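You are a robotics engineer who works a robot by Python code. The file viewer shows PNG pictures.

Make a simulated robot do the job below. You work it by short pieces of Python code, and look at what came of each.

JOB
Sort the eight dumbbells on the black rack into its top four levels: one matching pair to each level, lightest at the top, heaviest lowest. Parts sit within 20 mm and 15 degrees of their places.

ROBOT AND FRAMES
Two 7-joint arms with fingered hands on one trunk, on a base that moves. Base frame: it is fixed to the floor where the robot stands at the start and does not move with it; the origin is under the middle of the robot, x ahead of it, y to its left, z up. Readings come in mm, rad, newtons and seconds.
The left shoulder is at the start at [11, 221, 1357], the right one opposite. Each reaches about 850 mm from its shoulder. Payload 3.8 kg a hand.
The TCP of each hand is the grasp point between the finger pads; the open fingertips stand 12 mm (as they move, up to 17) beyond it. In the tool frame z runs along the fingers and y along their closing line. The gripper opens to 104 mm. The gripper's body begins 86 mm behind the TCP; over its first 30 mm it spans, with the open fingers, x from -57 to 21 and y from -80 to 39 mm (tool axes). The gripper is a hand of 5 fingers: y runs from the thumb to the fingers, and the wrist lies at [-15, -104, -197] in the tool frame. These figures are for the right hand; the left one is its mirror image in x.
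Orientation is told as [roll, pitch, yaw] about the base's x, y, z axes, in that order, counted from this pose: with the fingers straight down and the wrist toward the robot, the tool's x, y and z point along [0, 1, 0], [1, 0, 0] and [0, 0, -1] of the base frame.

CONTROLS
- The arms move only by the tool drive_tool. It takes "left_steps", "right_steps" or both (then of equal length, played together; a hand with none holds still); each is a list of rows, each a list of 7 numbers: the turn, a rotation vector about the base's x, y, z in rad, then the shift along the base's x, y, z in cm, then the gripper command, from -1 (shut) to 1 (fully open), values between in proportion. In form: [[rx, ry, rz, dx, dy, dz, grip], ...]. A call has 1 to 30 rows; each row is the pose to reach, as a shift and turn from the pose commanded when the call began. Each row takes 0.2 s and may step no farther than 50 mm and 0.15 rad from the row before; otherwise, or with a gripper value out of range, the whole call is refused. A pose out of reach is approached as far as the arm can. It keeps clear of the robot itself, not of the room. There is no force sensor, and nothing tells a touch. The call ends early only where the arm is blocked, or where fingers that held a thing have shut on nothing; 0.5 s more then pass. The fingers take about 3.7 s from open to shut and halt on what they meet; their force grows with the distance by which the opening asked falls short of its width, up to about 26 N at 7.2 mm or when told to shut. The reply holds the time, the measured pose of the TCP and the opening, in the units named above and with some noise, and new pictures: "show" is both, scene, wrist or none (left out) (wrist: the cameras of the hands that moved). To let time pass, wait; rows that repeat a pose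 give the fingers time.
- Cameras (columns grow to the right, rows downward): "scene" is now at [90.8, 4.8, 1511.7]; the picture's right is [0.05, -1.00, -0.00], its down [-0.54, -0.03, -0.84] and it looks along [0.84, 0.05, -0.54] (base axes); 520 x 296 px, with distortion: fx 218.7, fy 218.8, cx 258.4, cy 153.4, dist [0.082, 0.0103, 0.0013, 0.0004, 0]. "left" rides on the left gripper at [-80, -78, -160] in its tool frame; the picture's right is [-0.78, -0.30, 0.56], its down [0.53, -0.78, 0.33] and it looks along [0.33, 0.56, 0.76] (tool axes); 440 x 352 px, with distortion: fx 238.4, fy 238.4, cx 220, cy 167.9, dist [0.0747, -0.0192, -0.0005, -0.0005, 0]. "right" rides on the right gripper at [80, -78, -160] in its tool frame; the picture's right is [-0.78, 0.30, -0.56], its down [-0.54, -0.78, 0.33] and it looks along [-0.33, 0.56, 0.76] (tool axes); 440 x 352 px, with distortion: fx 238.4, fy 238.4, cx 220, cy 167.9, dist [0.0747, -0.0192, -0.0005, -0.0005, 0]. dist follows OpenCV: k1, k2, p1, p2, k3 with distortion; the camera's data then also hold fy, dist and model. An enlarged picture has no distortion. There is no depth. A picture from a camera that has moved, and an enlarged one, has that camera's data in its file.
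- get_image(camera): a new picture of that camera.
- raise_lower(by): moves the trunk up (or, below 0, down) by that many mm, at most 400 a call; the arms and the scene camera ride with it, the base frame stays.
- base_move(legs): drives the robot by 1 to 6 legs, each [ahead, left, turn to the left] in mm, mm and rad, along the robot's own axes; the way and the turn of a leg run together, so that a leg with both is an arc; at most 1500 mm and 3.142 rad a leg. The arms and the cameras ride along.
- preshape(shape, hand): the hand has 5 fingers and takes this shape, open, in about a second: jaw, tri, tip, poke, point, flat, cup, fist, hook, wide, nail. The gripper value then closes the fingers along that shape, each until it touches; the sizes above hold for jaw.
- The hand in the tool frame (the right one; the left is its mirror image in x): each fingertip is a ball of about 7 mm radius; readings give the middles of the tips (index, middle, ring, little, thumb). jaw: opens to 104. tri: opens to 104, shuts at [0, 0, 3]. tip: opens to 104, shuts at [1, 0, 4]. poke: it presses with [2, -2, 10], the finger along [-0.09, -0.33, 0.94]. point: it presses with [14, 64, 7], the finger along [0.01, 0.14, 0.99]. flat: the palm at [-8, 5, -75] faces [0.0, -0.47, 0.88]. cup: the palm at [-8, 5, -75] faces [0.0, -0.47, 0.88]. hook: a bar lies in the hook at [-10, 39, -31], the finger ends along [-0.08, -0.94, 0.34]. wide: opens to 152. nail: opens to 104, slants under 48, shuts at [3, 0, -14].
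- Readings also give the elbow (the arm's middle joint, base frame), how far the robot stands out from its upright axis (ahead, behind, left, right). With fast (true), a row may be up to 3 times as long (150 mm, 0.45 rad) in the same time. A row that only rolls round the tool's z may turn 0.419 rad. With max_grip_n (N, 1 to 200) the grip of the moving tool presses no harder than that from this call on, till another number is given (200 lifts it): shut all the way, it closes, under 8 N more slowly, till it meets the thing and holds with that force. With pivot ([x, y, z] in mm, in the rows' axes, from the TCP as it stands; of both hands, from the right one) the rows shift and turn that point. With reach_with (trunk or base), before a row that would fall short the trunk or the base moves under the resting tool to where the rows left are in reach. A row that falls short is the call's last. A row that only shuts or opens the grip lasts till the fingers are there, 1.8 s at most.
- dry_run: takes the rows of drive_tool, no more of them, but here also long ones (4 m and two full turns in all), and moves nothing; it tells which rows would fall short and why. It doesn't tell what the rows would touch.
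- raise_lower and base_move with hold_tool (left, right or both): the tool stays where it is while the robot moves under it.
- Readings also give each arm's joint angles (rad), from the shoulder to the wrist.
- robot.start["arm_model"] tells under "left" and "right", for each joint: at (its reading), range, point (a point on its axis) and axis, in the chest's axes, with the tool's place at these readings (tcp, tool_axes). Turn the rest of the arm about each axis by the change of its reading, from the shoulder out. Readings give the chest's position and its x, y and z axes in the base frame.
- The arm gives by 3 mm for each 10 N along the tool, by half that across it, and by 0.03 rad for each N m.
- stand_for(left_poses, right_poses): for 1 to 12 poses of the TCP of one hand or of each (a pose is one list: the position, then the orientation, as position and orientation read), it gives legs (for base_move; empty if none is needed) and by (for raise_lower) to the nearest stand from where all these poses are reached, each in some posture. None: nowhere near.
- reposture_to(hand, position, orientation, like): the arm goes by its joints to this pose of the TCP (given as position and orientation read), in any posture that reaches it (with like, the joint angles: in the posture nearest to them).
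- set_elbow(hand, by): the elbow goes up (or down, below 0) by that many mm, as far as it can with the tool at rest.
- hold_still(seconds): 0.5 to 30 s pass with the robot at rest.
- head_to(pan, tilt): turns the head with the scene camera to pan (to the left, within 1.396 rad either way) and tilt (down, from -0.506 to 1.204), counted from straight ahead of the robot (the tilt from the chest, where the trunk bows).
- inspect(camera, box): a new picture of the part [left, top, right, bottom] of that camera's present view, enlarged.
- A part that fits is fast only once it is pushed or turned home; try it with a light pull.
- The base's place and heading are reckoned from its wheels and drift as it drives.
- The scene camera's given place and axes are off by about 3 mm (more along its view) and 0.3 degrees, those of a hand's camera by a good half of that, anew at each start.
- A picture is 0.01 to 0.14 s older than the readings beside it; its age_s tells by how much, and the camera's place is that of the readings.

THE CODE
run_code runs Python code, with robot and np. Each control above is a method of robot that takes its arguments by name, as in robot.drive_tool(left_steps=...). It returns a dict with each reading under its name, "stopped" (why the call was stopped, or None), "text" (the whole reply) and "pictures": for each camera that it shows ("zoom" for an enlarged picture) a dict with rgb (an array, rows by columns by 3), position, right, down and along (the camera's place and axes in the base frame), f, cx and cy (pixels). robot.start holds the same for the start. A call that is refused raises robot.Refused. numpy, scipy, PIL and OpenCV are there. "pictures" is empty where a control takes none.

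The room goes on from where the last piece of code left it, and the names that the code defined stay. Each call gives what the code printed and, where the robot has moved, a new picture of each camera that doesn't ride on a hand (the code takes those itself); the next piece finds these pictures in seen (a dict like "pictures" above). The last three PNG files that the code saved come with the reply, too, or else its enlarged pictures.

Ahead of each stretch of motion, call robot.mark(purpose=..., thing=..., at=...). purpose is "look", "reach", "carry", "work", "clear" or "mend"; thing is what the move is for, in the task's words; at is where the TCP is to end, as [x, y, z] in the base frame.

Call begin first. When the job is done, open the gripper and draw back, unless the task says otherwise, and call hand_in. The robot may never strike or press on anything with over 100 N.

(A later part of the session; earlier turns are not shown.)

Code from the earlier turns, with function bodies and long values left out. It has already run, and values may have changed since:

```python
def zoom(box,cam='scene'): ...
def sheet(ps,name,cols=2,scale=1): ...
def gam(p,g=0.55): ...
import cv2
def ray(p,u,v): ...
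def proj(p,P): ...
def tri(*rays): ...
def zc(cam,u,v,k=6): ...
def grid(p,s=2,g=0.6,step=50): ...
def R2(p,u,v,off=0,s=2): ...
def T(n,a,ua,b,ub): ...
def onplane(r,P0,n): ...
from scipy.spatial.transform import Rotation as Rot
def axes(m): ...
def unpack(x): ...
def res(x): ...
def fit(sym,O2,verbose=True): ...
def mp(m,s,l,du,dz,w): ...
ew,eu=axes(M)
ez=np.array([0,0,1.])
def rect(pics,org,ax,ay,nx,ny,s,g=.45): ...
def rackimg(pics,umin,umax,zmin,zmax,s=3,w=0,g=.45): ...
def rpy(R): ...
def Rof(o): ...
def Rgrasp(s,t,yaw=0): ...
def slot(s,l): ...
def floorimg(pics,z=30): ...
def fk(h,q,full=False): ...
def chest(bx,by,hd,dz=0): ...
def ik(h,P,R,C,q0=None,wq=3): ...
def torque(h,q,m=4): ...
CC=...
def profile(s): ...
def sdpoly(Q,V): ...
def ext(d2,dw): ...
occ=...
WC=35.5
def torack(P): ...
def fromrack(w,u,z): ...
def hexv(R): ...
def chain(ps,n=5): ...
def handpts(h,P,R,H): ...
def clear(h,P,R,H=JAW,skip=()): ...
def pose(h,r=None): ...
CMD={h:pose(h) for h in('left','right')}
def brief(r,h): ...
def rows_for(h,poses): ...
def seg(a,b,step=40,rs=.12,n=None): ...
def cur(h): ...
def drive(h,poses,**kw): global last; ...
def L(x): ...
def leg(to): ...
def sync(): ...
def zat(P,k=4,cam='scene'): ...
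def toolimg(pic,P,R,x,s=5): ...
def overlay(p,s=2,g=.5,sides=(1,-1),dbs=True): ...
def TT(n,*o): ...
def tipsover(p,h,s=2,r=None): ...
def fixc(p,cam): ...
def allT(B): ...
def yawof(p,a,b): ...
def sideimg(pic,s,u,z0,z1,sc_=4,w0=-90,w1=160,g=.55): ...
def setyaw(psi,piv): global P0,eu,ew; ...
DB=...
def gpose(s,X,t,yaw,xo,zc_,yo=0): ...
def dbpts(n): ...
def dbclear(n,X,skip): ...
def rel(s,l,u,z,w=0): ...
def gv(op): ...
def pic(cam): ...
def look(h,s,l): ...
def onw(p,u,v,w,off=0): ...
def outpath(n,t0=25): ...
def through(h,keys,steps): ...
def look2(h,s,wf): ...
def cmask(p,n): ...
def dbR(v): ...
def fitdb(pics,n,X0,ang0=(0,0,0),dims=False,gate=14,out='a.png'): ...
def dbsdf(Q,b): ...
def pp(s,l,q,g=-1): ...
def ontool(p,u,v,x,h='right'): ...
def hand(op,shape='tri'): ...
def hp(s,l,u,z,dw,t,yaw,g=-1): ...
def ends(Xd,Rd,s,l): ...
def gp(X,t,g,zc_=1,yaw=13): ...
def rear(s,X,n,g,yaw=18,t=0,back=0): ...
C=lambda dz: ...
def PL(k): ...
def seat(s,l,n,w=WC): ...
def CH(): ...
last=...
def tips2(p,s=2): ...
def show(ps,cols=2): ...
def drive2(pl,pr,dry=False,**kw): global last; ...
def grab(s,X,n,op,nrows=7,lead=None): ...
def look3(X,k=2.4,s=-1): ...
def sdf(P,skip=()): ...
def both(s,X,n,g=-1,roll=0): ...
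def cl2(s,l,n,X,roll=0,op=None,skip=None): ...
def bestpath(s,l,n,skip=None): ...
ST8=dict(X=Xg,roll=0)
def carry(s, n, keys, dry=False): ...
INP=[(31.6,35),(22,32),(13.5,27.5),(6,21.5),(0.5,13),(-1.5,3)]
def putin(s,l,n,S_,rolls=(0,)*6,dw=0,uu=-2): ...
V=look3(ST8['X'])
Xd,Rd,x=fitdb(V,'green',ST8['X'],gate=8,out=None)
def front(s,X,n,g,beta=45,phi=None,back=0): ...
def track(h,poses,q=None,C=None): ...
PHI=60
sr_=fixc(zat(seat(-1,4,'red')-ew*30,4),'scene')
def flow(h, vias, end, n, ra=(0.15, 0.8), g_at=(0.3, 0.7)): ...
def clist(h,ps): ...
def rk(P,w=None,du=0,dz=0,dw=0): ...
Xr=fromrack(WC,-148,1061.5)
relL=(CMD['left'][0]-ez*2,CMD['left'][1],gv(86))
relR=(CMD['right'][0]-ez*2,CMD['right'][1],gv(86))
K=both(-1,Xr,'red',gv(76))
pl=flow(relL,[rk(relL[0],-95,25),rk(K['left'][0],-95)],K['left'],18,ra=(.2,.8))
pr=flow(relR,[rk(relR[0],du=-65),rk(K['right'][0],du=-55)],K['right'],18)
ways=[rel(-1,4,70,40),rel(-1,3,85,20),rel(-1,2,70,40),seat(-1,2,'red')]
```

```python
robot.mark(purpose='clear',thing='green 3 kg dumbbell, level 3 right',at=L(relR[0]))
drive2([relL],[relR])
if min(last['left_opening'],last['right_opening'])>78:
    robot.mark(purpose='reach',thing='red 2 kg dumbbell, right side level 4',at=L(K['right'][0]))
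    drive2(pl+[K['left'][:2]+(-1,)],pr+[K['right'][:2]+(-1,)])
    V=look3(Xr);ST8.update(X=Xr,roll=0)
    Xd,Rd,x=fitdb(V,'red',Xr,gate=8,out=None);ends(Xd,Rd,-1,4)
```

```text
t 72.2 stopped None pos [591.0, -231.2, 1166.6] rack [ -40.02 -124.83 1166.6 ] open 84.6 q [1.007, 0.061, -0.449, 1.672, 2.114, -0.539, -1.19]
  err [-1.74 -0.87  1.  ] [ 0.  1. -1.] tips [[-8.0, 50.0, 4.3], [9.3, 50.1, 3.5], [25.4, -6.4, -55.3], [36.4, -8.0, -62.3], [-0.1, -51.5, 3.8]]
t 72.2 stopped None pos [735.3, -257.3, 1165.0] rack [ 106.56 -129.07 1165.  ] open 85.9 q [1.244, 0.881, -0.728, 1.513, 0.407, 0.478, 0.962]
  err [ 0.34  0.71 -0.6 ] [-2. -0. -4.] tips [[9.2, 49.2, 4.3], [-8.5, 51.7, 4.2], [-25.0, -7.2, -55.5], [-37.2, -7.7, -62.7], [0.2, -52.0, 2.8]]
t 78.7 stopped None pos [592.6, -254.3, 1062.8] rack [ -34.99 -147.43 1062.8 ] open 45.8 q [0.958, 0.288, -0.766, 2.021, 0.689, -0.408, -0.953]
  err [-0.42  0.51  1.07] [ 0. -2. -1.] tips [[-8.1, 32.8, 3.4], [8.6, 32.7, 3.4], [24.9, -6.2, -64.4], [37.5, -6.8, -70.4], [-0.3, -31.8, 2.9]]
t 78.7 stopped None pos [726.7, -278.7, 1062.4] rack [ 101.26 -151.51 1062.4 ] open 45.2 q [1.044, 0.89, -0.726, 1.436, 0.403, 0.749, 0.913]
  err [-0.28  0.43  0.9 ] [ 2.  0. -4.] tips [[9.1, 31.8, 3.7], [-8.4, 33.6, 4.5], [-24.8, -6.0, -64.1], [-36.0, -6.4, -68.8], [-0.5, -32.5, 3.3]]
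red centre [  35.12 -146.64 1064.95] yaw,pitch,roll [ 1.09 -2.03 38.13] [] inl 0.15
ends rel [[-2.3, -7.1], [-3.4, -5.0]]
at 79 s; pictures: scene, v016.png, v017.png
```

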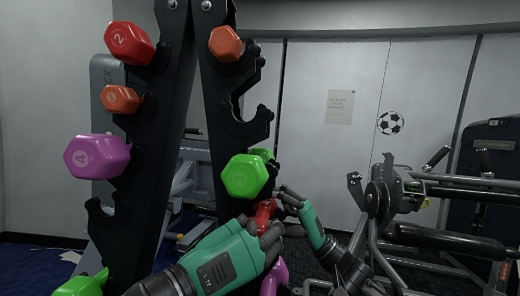

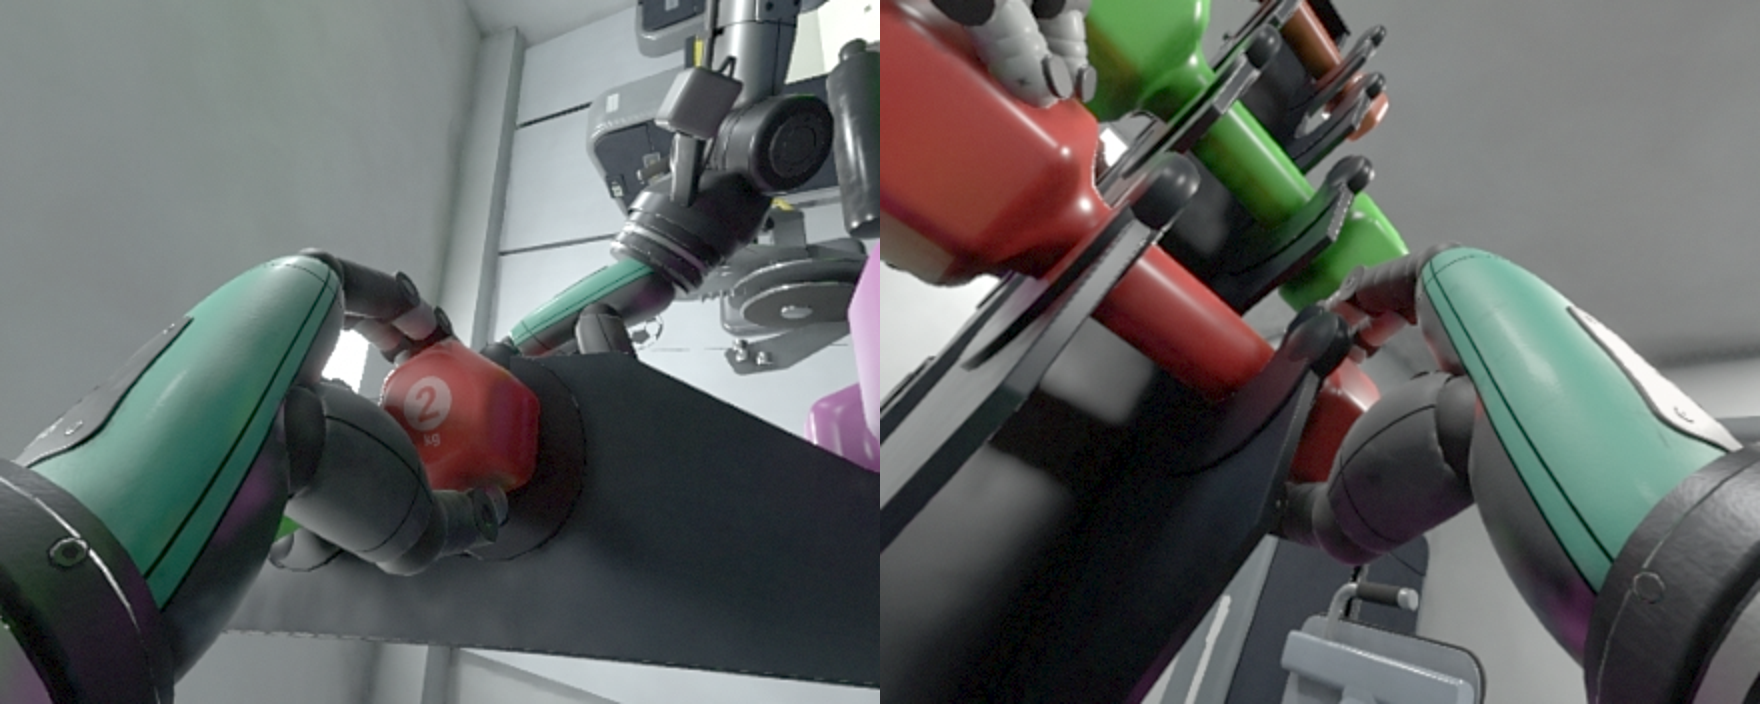

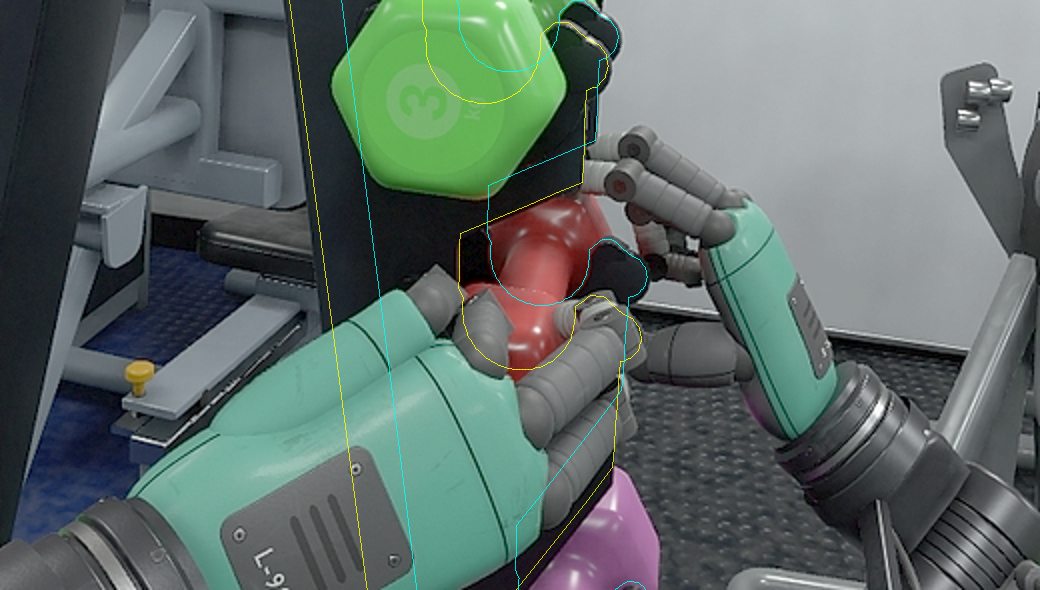

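```python
DB['red'].update(a=27.5,rr=8);V0=V
robot.mark(purpose='carry',thing='red 2 kg dumbbell to level 2, right side',at=L(both(-1,seat(-1,2,'red'),'red')['right'][0]))
carry(-1,'red',[(rel(-1,4,-1,10),0,6)])
def look3(X,k=2.4,s=-1,V0=None,n=None):
    sc_=fixc(zat(X,k),'scene');l=fixc(pic('left'),'left');r=fixc(pic('right'),'right');ims=[grid(l),grid(r)]
    if V0:
        for i in(0,1):
            cs,_=cv2.findContours(cmask(V0[i],n),cv2.RETR_EXTERNAL,cv2.CHAIN_APPROX_NONE);ims[i]=cv2.drawContours(ims[i].copy(),[c*2 for c in cs if len(c)>40],-1,(0,255,255),1)
    show(ims);show([overlay(sc_,sides=(s,),g=.6)],1);return [l,r,sc_]
V=look3(ST8['X'],V0=V0,n='red')
```

```text
4 rows
t 80.2 stopped None pos [593.7, -255.6, 1080.3] rack [ -33.7  -148.55 1080.3 ] open 44.4 q [1.0, 0.269, -0.747, 2.025, 0.689, -0.464, -0.927]
  err [ 0.75 -0.29 -0.93] [ 6.  7. -2.] tips [[-8.8, 31.4, 3.9], [7.7, 30.6, 4.1], [24.9, -5.8, -66.2], [36.0, -4.9, -70.8], [-2.3, -33.8, 2.7]]
t 80.2 stopped None pos [729.6, -279.3, 1079.1] rack [ 104.21 -151.67 1079.1 ] open 43.7 q [1.075, 0.908, -0.724, 1.461, 0.401, 0.707, 0.942]
  err [ 2.69  0.33 -1.9 ] [-2.  8. -5.] tips [[8.2, 28.8, 4.7], [-8.7, 29.1, 4.2], [-25.1, -4.2, -64.4], [-36.7, -4.5, -70.0], [0.2, -36.1, 3.3]]
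at 80 s; pictures: scene, v018.png, v019.png
```

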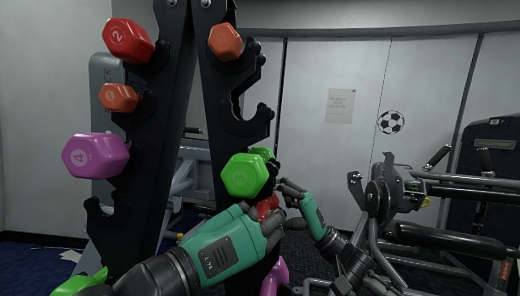

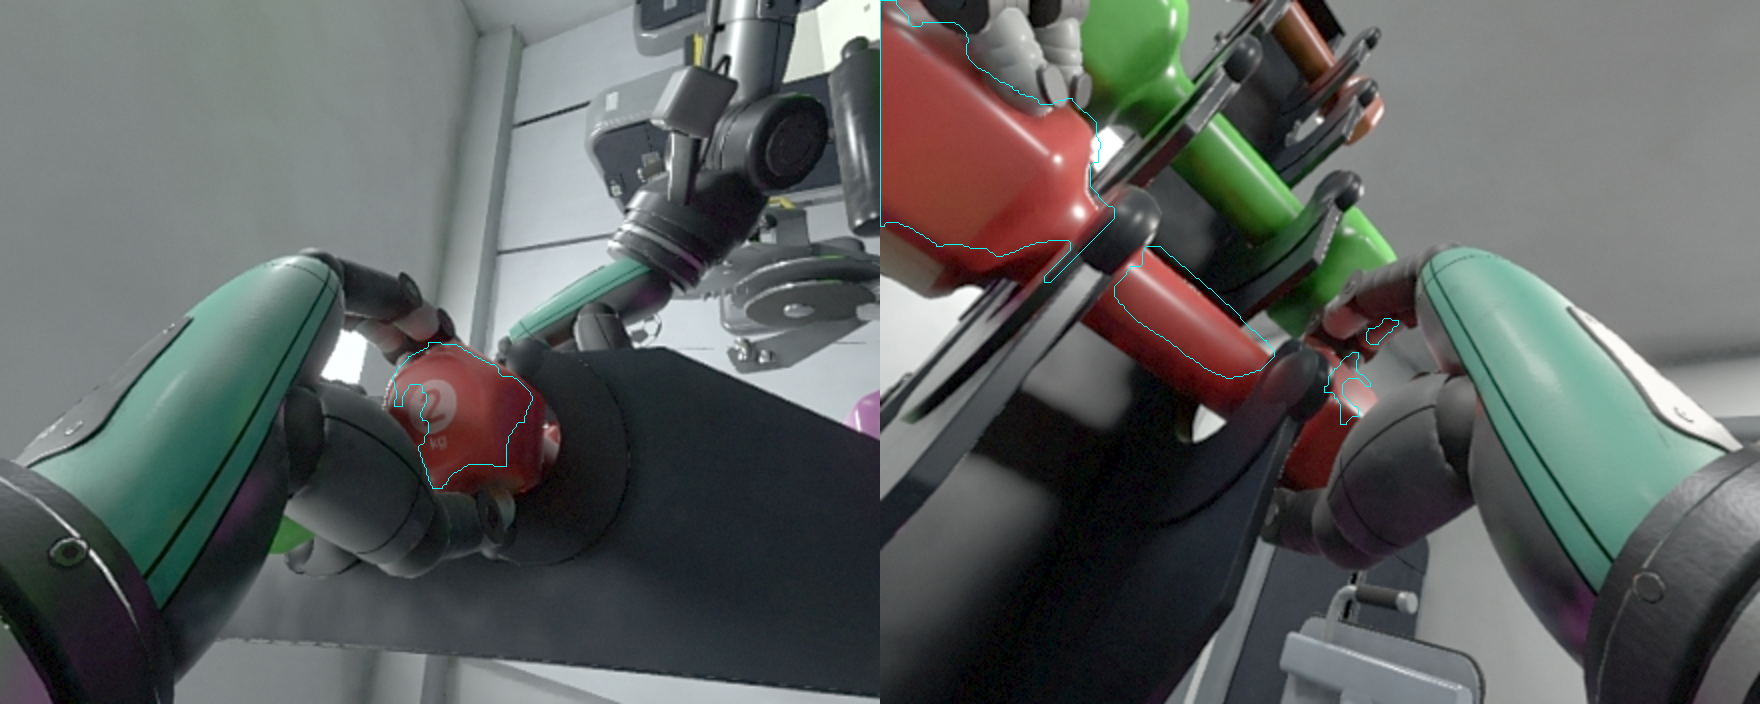

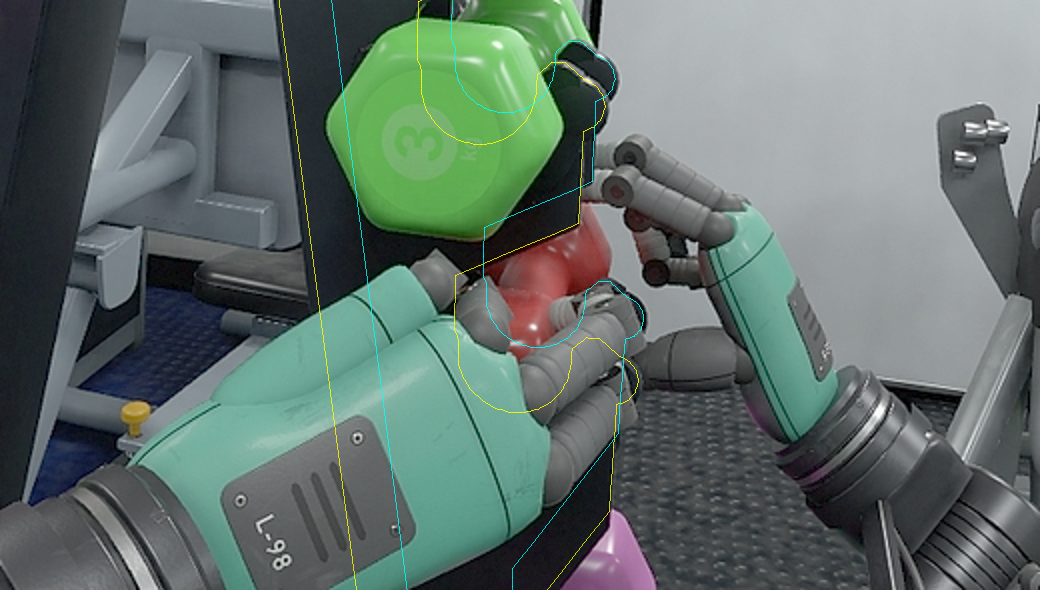

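```python
S_=3.8
keys=[(rel(-1,4,u,z+S_),0,7) for u,z in INP[4::-1]]+[(rel(-1,4,50,43+S_,-2),0,11),(rel(-1,4,66,62+S_,-4),0,14),(rel(-1,3,93,-10,-5),0,16),(rel(-1,3,88,45,-4),0,19),(rel(-1,2,90,0,-1),0,22),(rel(-1,2,72,30+S_),0,20),(rel(-1,2,44,37+S_),0,15)]
cs=[cl2(-1,4,'red',X-ez*S_,r_) for X,r_,_ in keys];print(cs)
d=carry(-1,'red',keys,True);print(d[:200])
if d.startswith('every') and min(min(c) for c in cs)>3:
    V0=V;carry(-1,'red',keys);del occ[-1,4]
    V=look3(ST8['X'],V0=V0,n='red')
    Xd,Rd,x=fitdb(V,'red',ST8['X']-ez*4,gate=5,out=None);ends(Xd,Rd,-1,2)
```

```text
[(7.6, 13.7, 11.3, 8.9), (6.9, 13.7, 10.3, 7.9), (5.9, 10.0, 11.5, 9.9), (5.9, 11.6, 13.6, 14.1), (7.8, 13.7, 16.8, 17.4), (17.5, 13.0, 25.7, 22.9), (31.0, 19.5, 34.8, 37.6), (31.7, 19.9, 25.6, 46.2), (42.3, 29.5, 24.5, 44.9), (27.3, 19.2, 33.2, 49.6), (22.9, 16.9, 25.9, 35.0), (12.6, 13.7, 28.0, 21.8)]
25 rows
every row is in reach
left fingertips at the last pose, as now bent (base frame): [[590.0, -289.0, 1330.0], [593.0, -281.0, 1344.0], [532.0, -229.0, 1346.0], [529.0, -222.0, 1357.0], [599.0, -230.0, 1
25 rows
t 85.6 stopped None pos [594.4, -257.5, 1321.5] rack [ -32.73 -150.32 1321.5 ] open 44.4 q [1.82, 0.286, -0.829, 1.719, 0.935, -0.611, -0.536]
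  err [ 1.75 -0.22 -0.53] [ 1.  1. -1.] tips [[-8.8, 31.4, 3.9], [7.7, 30.6, 4.1], [24.9, -5.8, -66.2], [36.0, -4.9, -70.8], [0.7, -33.7, 2.7]]
t 85.6 stopped None pos [728.8, -279.9, 1319.4] rack [ 103.51 -152.39 1319.4 ] open 43.5 q [1.73, 0.911, -0.935, 1.354, 0.199, 0.445, 1.468]
  err [ 2.19  1.7  -2.4 ] [-1.  3. -2.] tips [[8.2, 28.8, 4.7], [-8.7, 29.1, 4.2], [-25.1, -4.2, -64.4], [-36.7, -4.5, -70.0], [0.2, -36.1, 3.3]]
red centre [  41.42 -151.99 1317.28] yaw,pitch,roll [ 0.84 -2.39 10.24] [] inl 0.24
ends rel [[46.0, 34.8], [45.1, 37.3]]
at 86 s; pictures: scene, v020.png, v021.png
```

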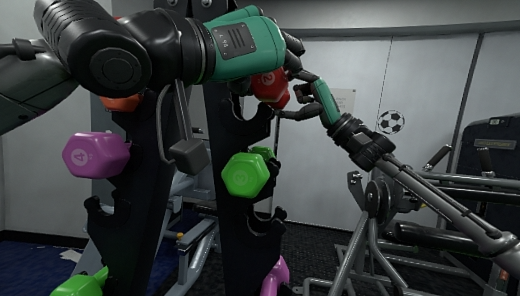

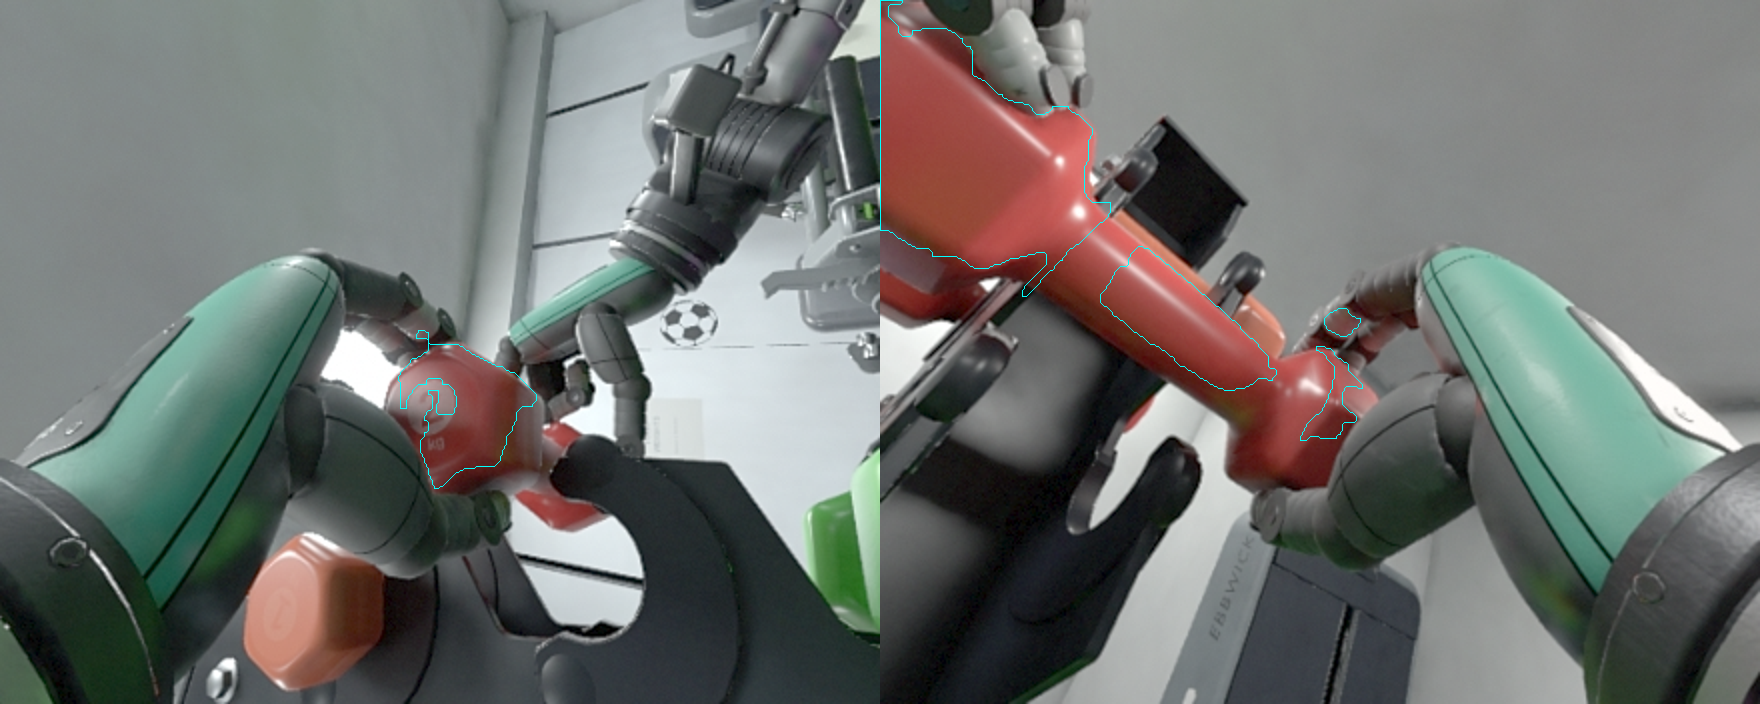

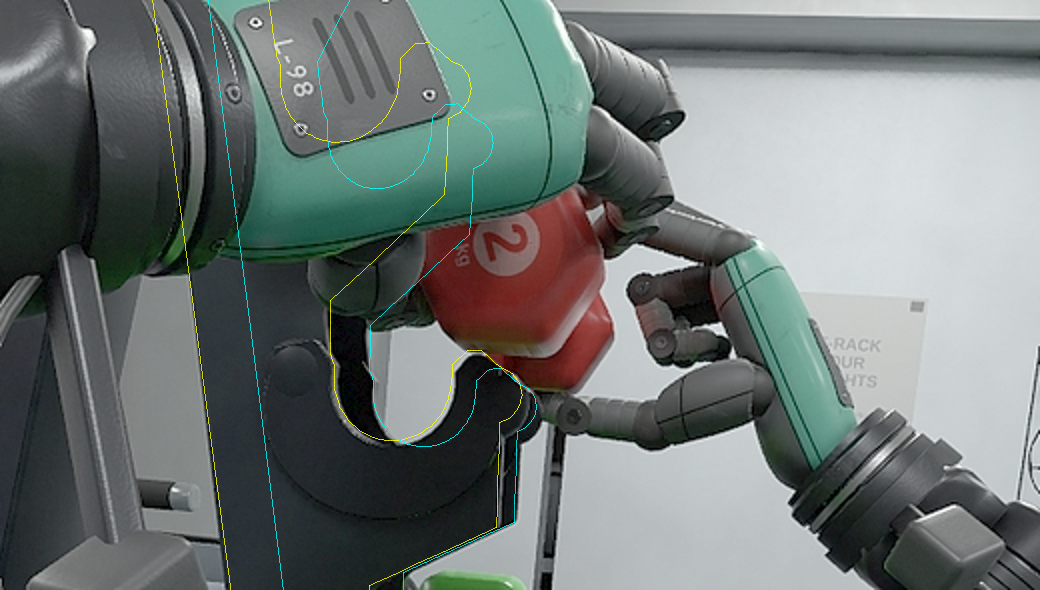

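```python
CC[-1,2]=(106.5,1280.3)
carry(-1,'red',putin(-1,2,'red',4.8,dw=-1.5))
V=look3(ST8['X'])
print('label',onw(V[2],*np.zeros(2),-55))
```

```text
17 rows
t 89.4 stopped None pos [599.4, -212.3, 1274.4] rack [ -34.54 -104.88 1274.4 ] open 44.2 q [1.679, 0.438, -0.826, 1.826, 1.011, -0.513, -0.63]
  err [-0.13 -0.5   1.87] [-2. -4. -2.] tips [[-8.8, 31.4, 3.9], [7.7, 30.6, 4.1], [24.9, -5.8, -66.2], [36.0, -4.9, -70.8], [0.7, -33.7, 2.7]]
t 89.4 stopped None pos [735.4, -234.5, 1272.8] rack [ 103.25 -106.51 1272.8 ] open 43.9 q [1.576, 0.806, -0.848, 1.375, 0.215, 0.419, 1.307]
  err [1.92 1.62 0.5 ] [5. 2. 0.] tips [[9.0, 31.6, 3.8], [-8.5, 31.6, 3.3], [-25.1, -4.2, -64.4], [-36.7, -4.5, -70.0], [-1.0, -34.8, 2.5]]
label [ -55.     61.17 1351.94]
at 89 s; pictures: scene, v022.png, v023.png
```

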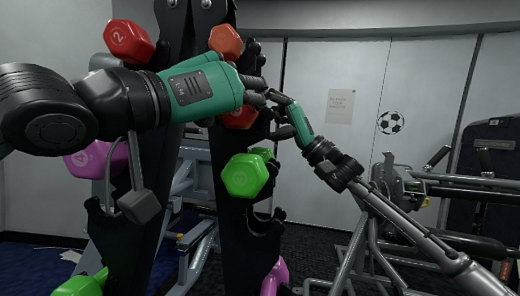

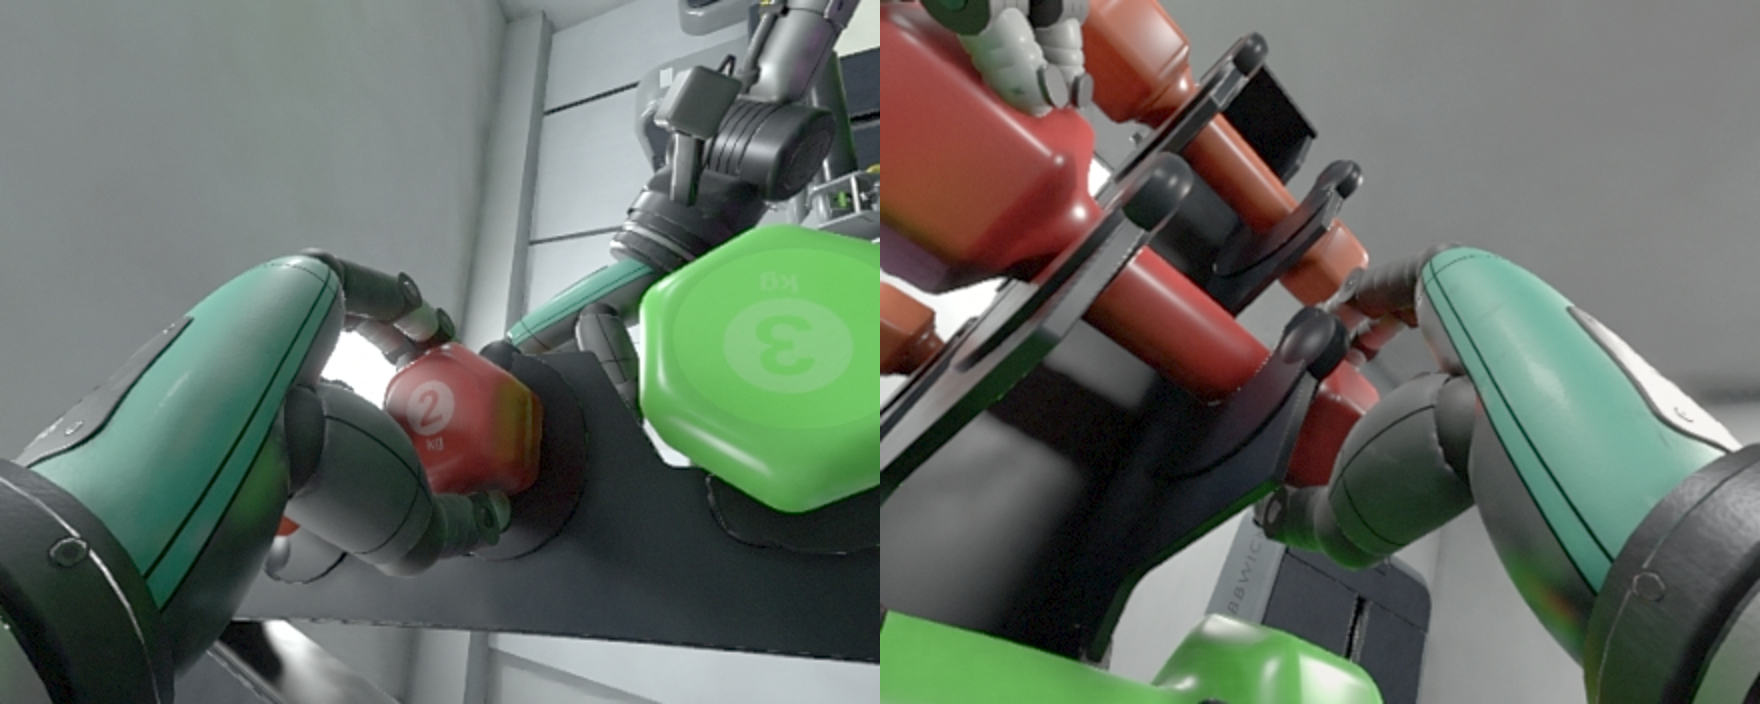

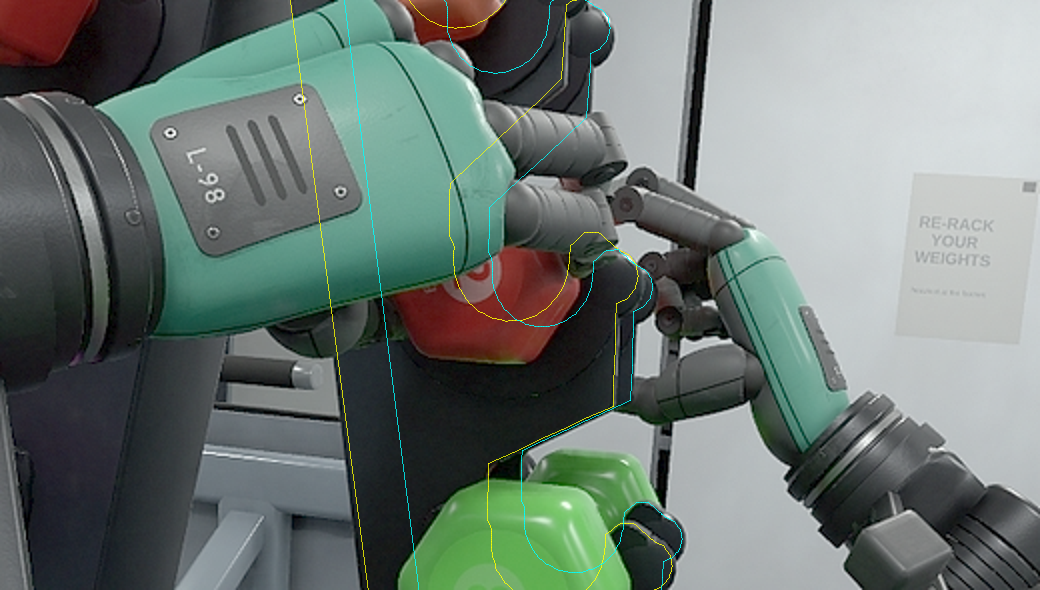

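```python
occ[-1,2]='red';RY=17;BETA=10
relL=(CMD['left'][0]-ez*1.5,CMD['left'][1],gv(76));relR=(CMD['right'][0]-ez*1.5,CMD['right'][1],gv(76))
Xp=seat(-1,5,'purple');K=both(-1,Xp,'purple',gv(94))
eL=(rk(K['left'][0],-100,8),)+K['left'][1:];eR=(rk(K['right'][0],du=-62),)+K['right'][1:]
pl=flow(relL,[rk(relL[0],-100),rk(eL[0],-105,dz=60)],eL,16,ra=(.2,.8))
pr=flow(relR,[rk(relR[0],du=-75),rk(eR[0],du=-8,dz=60)],eR,16)
print(clist('left',pl));print(clist('right',pr))
ways=[Xp,rel(-1,5,70,40),rel(-1,4,70,40),seat(-1,4,'purple')]
d=drive2(pl+[both(-1,X,'purple')['left'] for X in ways],pr+[both(-1,X,'purple')['right'] for X in ways],True);print(d[:300])
if d.startswith('every') and min(clist('left',pl)+clist('right',pr))>4:
    robot.mark(purpose='clear',thing='red 2 kg dumbbell, level 2 right',at=L(relR[0]))
    drive2([relL],[relR])
    robot.mark(purpose='reach',thing='purple 4 kg dumbbell, right side level 5',at=L(K['right'][0]))
    drive2(pl,pr)
    V=look3(Xp+ez*40)
    Xd,Rd,x=fitdb(V,'purple',Xp,gate=8,dims=True,out=None);ends(Xd,Rd,-1,5)
```

```text
[10.1, 12.8, 23.3, 30.6, 38.3, 31.0, 31.6, 37.0, 56.6, 83.8, 57.9, 42.3, 32.4, 28.0, 27.9, 23.0]
[9.3, 14.0, 20.1, 21.7, 19.5, 28.5, 43.1, 33.9, 42.2, 41.6, 32.9, 22.0, 21.7, 27.9, 33.5, 36.0]
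every row is in reach
left fingertips at the last pose, as now bent (base frame): [[580.0, -284.0, 1073.0], [584.0, -276.0, 1087.0], [526.0, -221.0, 1094.0], [524.0, -214.0, 1105.0], [590.0, -224.0, 1048.0]]
right fingertips at the last pose, as now bent (base frame): [[730.0, -270.0, 1095.0], [747.
t 90.1 stopped None pos [597.7, -211.7, 1273.6] rack [ -36.31 -104.54 1273.6 ] open 55.1 q [1.674, 0.44, -0.826, 1.831, 1.007, -0.511, -0.63]
  err [-1.83  0.1   2.57] [ 1. -7. -2.] tips [[-9.0, 33.5, 4.1], [9.9, 33.6, 3.6], [24.9, -5.8, -66.2], [36.0, -4.9, -70.8], [0.9, -37.1, 2.4]]
t 90.1 stopped None pos [732.6, -234.9, 1269.9] rack [ 100.54 -107.32 1269.9 ] open 56.2 q [1.569, 0.805, -0.846, 1.374, 0.213, 0.426, 1.3]
  err [-0.88  1.22 -0.9 ] [ 2. -2. -4.] tips [[9.3, 34.7, 4.2], [-8.7, 34.9, 4.5], [-25.1, -4.2, -64.4], [-36.7, -4.5, -70.0], [0.0, -37.2, 2.8]]
t 94.0 stopped None pos [525.8, -260.3, 906.6] rack [-100.14 -163.34  906.6 ] open 94.4 q [0.695, 0.545, -0.976, 2.119, 0.204, -0.113, -0.569]
  err [-0.23 -0.57 -0.45] [-0. -1.  6.] tips [[-7.9, 53.6, 4.5], [8.3, 53.9, 3.4], [25.7, -7.4, -55.5], [35.9, -8.8, -62.8], [0.6, -54.9, 2.8]]
t 94.0 stopped None pos [723.6, -363.6, 904.9] rack [ 110.88 -235.92  904.9 ] open 94.7 q [0.764, 0.862, -0.656, 1.178, 0.367, 1.124, 0.82]
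  err [-0.31  0.96 -1.7 ] [ 3. -0. -3.] tips [[9.1, 54.1, 4.4], [-9.0, 53.7, 4.0], [-25.0, -7.7, -54.7], [-36.1, -8.1, -62.0], [-0.7, -55.8, 3.4]]
purple centre [  42.58 -173.81  901.5 ] yaw,pitch,roll [1.45 1.57 0.48] [ 16.04  39.27  33.57 184.71 -14.31] inl 0.36
ends rel [[0.8, -10.5], [-0.8, -12.1]]
at 94 s; pictures: scene, v024.png, v025.png
```

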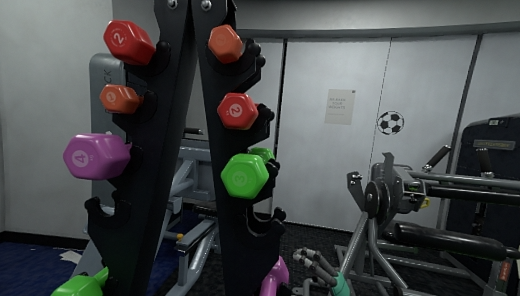

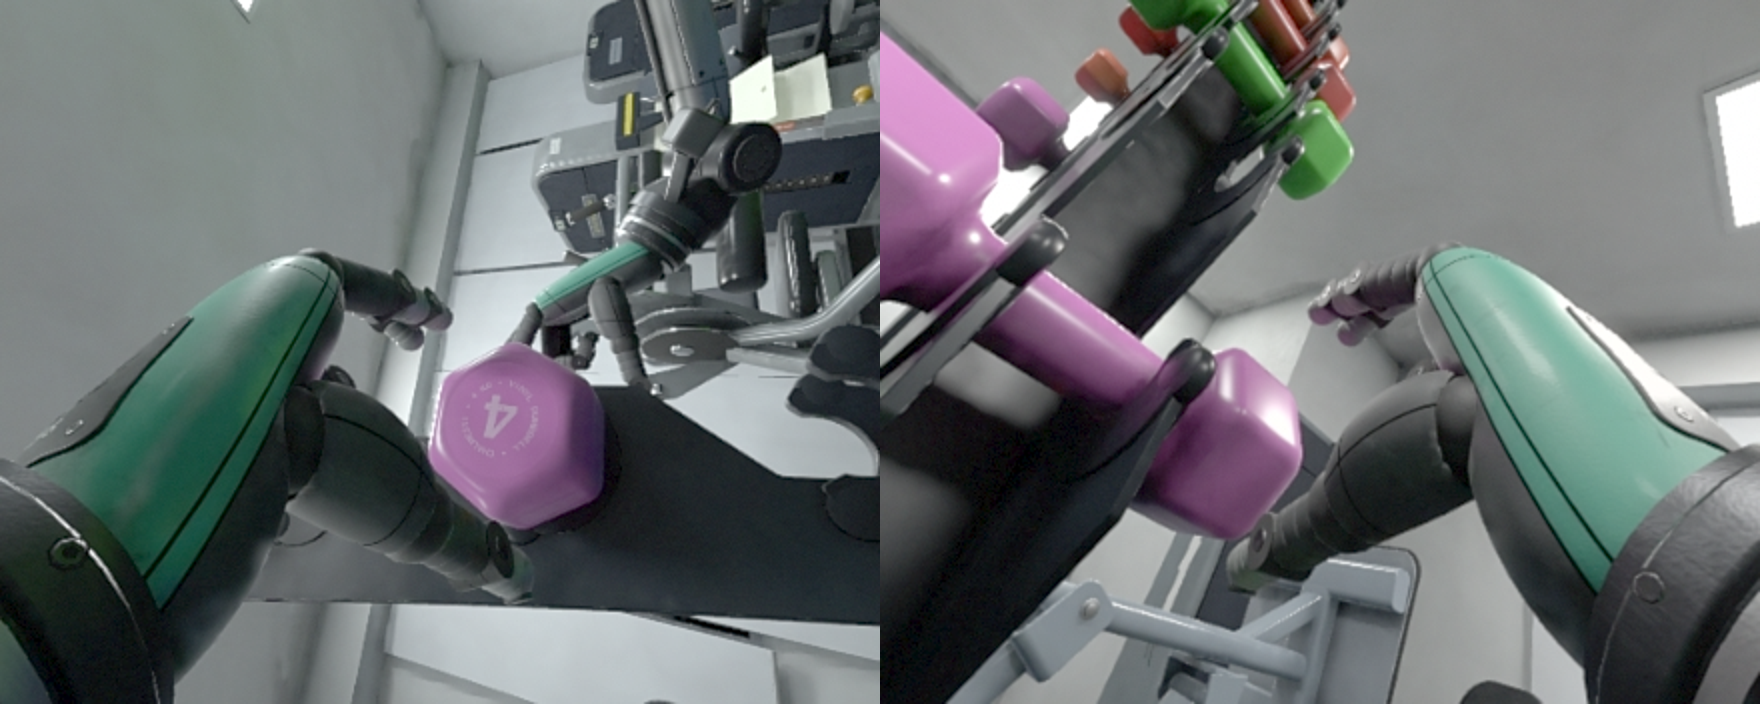

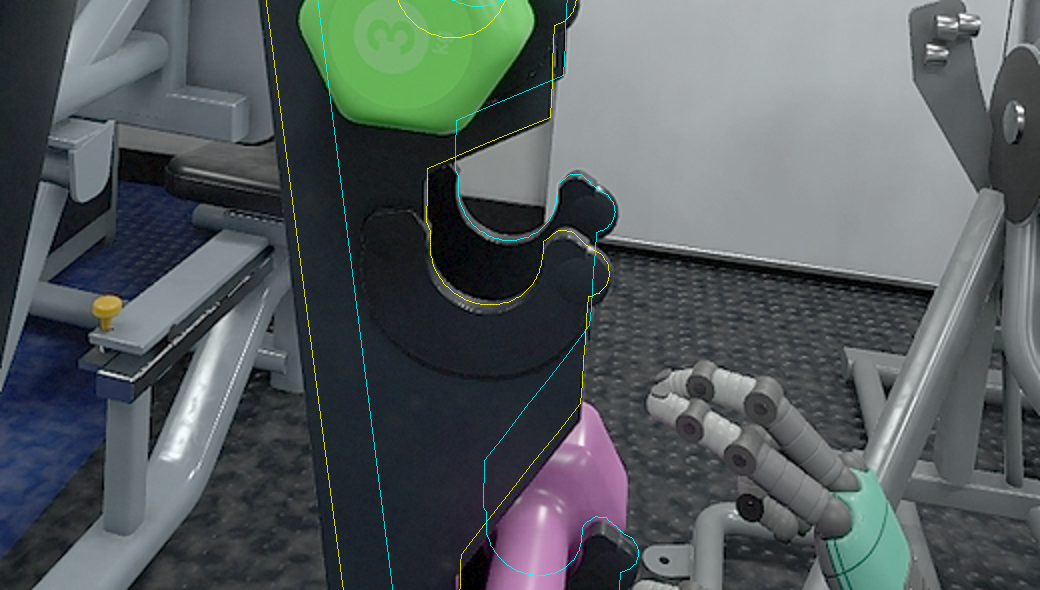

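```python
lz=fixc(zc('left',258,215,3),'left');rz=fixc(zc('right',110,170,2),'right')
print(torack(lz['position']),torack(rz['position']))
show([sideimg([V[1],rz],-1,172,850,970),rackimg([lz],-240,-100,840,960,s=6,w=-71.5,g=.6)])
DB['purple'].update(rr=10.5)
Xd,Rd,x=fitdb([lz,rz],'purple',Xp,gate=8,out=None);ends(Xd,Rd,-1,5)
sg_=fixc(zat(seat(-1,3,'green')-ew*40,3.5),'scene');show([rackimg([sg_],-200,-60,1100,1220,s=6,w=-63,g=.6)],1)
```

```text
[[-273.75 -121.14  825.94]] [[  -9.83 -366.27  827.11]]
purple centre [  33.78 -175.2   899.28] yaw,pitch,roll [-1.66 -0.57  0.45] [] inl 0.4
ends rel [[0.4, -14.0], [2.1, -13.4]]
at 94 s; pictures: v026.png, v027.png
```

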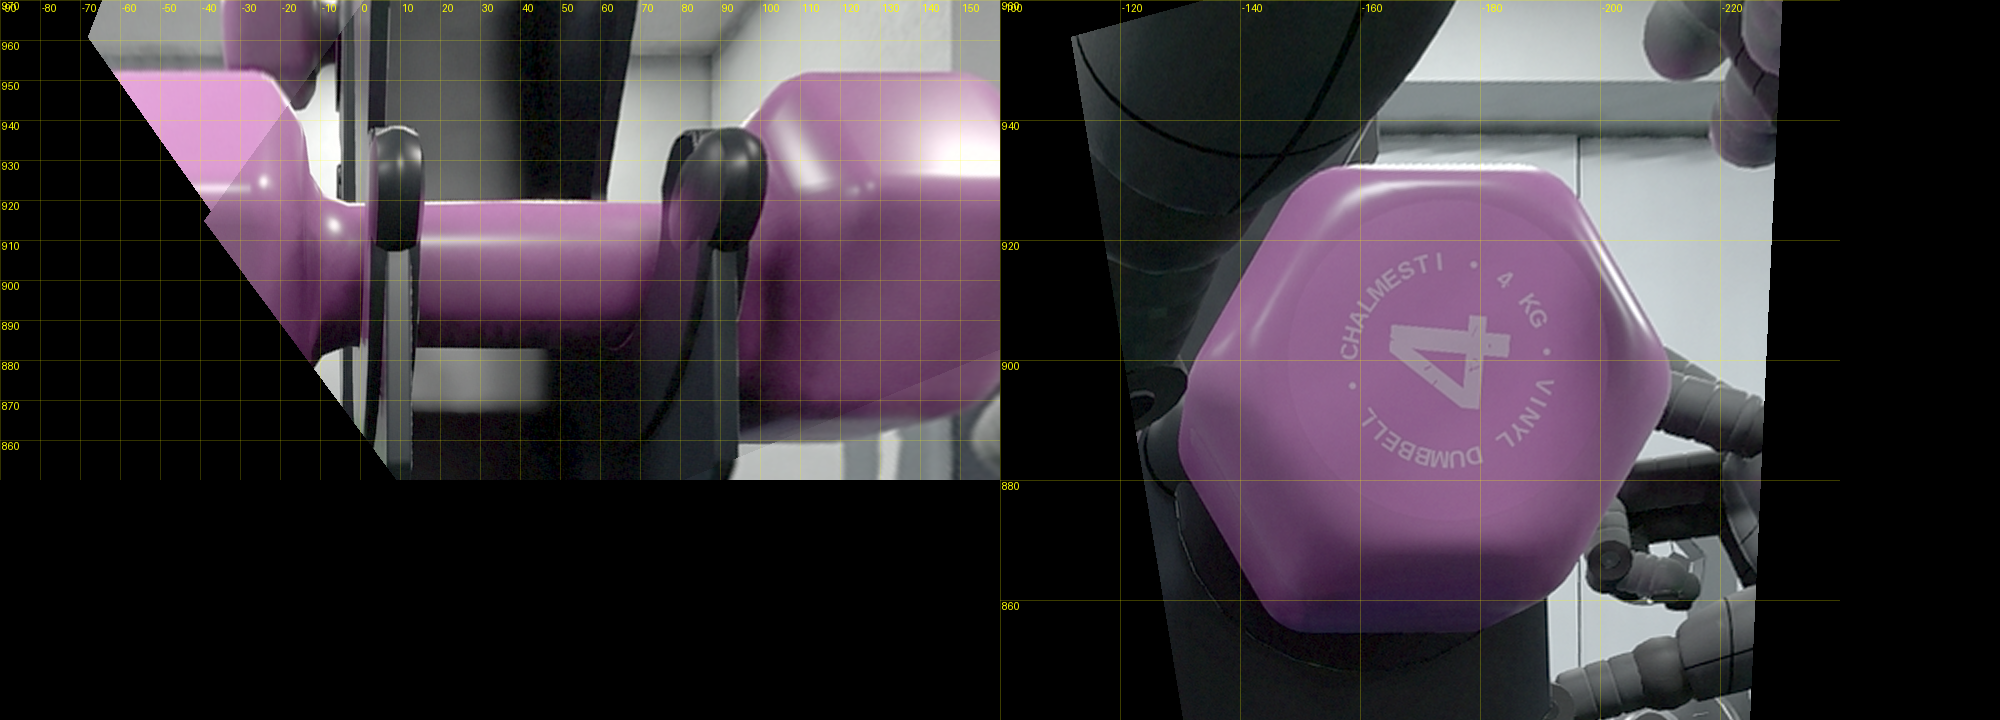

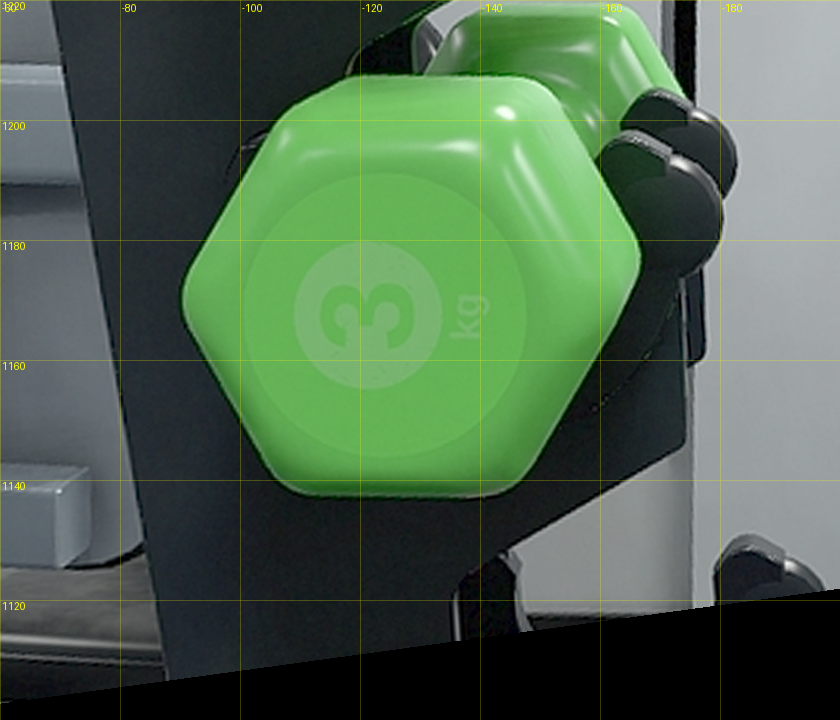

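```python
DB['purple'].update(r=17,a=37.5,R=42,hl=58);CC[-1,5]=(175.5,906);CC[-1,4]=(149.5,1070);PROF={s:profile(s) for s in(1,-1)}
Xp=fromrack(WC,-174.5,900.5);K=both(-1,Xp,'purple',gv(94))
pl=seg(cur('left'),K['left'],n=6);pr=seg(cur('right'),K['right'],n=6);print(clist('left',pl),clist('right',pr),clear('right',*K['right'][:2],hand(94)))
```

```text
[17.1, 12.0, 9.2, 9.1, 6.9, 1.2] [24.9, 17.5, 11.6, 8.1, 7.4, 2.3] (2.3, array([-26.,   2., -39.]))
at 94 s; pictures: none, as the robot has not moved
```

```python
BK=[3,2]
def both(s,X,n,g=-1,roll=0):
    hs,hf=('right','left') if s<0 else ('left','right')
    K={hf:front(s,X,n,g,BETA,back=BK[0]),hs:rear(s,X,n,g,RY,back=BK[1])};Rr=Rot.from_rotvec(-s*ew*np.radians(roll)).as_matrix()
    return {h:(X+Rr@(k[0]-X),Rr@k[1],g) for h,k in K.items()}
K=both(-1,Xp,'purple',gv(94))
drive2(seg(cur('left'),K['left'],n=6)+[K['left'][:2]+(-1,)],seg(cur('right'),K['right'],n=6)+[K['right'][:2]+(-1,)])
ST8.update(X=Xp,roll=0);V0=[pic('left'),pic('right')]
if 58<last['left_opening']<76 and 58<last['right_opening']<76:
    robot.mark(purpose='carry',thing='purple 4 kg dumbbell to level 4, right side',at=L(both(-1,seat(-1,4,'purple'),'purple')['right'][0]))
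    carry(-1,'purple',[(rel(-1,5,-1,12),0,4)])
V=look3(ST8['X']+ez*40,V0=V0,n='purple')
Xd,Rd,x=fitdb(V,'purple',ST8['X']-ez*5,gate=6,out=None);ends(Xd,Rd,-1,5)
```

```text
t 97.2 stopped None pos [574.4, -277.9, 901.5] rack [ -49.45 -173.48  901.5 ] open 71.9 q [0.834, 0.433, -1.038, 1.918, 0.232, -0.068, -0.552]
  err [-0.96  0.65  0.1 ] [ 2.  1. -3.] tips [[-9.0, 42.9, 4.0], [7.2, 43.3, 3.6], [25.3, -6.9, -60.3], [36.2, -8.9, -65.6], [-0.3, -43.2, 3.0]]
t 97.2 stopped None pos [733.0, -308.2, 899.6] rack [ 111.89 -179.74  899.6 ] open 73.3 q [0.833, 0.738, -0.691, 1.136, 0.319, 1.058, 0.777]
  err [-0.21 -0.43 -0.9 ] [ 1.  1. -8.] tips [[8.3, 41.5, 4.0], [-8.9, 41.5, 3.9], [-24.1, -6.6, -60.8], [-35.9, -7.6, -66.2], [-0.2, -44.0, 3.2]]
5 rows
t 99.8 stopped None pos [574.1, -278.9, 919.5] rack [ -49.6  -174.51  919.5 ] open 69.8 q [0.864, 0.438, -1.031, 1.962, 0.244, -0.12, -0.538]
  err [-1.26 -0.35  0.6 ] [ 5.  3. -3.] tips [[-9.7, 39.9, 5.0], [7.2, 40.0, 4.2], [24.9, -3.6, -65.2], [37.3, -5.3, -71.7], [-8.1, -46.0, 3.2]]
t 99.8 stopped None pos [733.1, -307.0, 916.9] rack [ 111.81 -178.54  916.9 ] open 69.7 q [0.824, 0.778, -0.674, 1.22, 0.33, 1.0, 0.782]
  err [-0.11  0.77 -1.1 ] [-5.  2. -1.] tips [[9.6, 35.8, 5.6], [-8.9, 36.5, 3.9], [-24.7, -3.8, -65.4], [-37.1, -4.6, -70.1], [-1.3, -50.0, 1.9]]
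purple centre [  36.4  -174.18  912.48] yaw,pitch,roll [ 1.62 -2.73  5.38] [] inl 0.22
ends rel [[-0.4, 5.0], [-2.2, 7.9]]
at 100 s; pictures: scene, v028.png, v029.png
```

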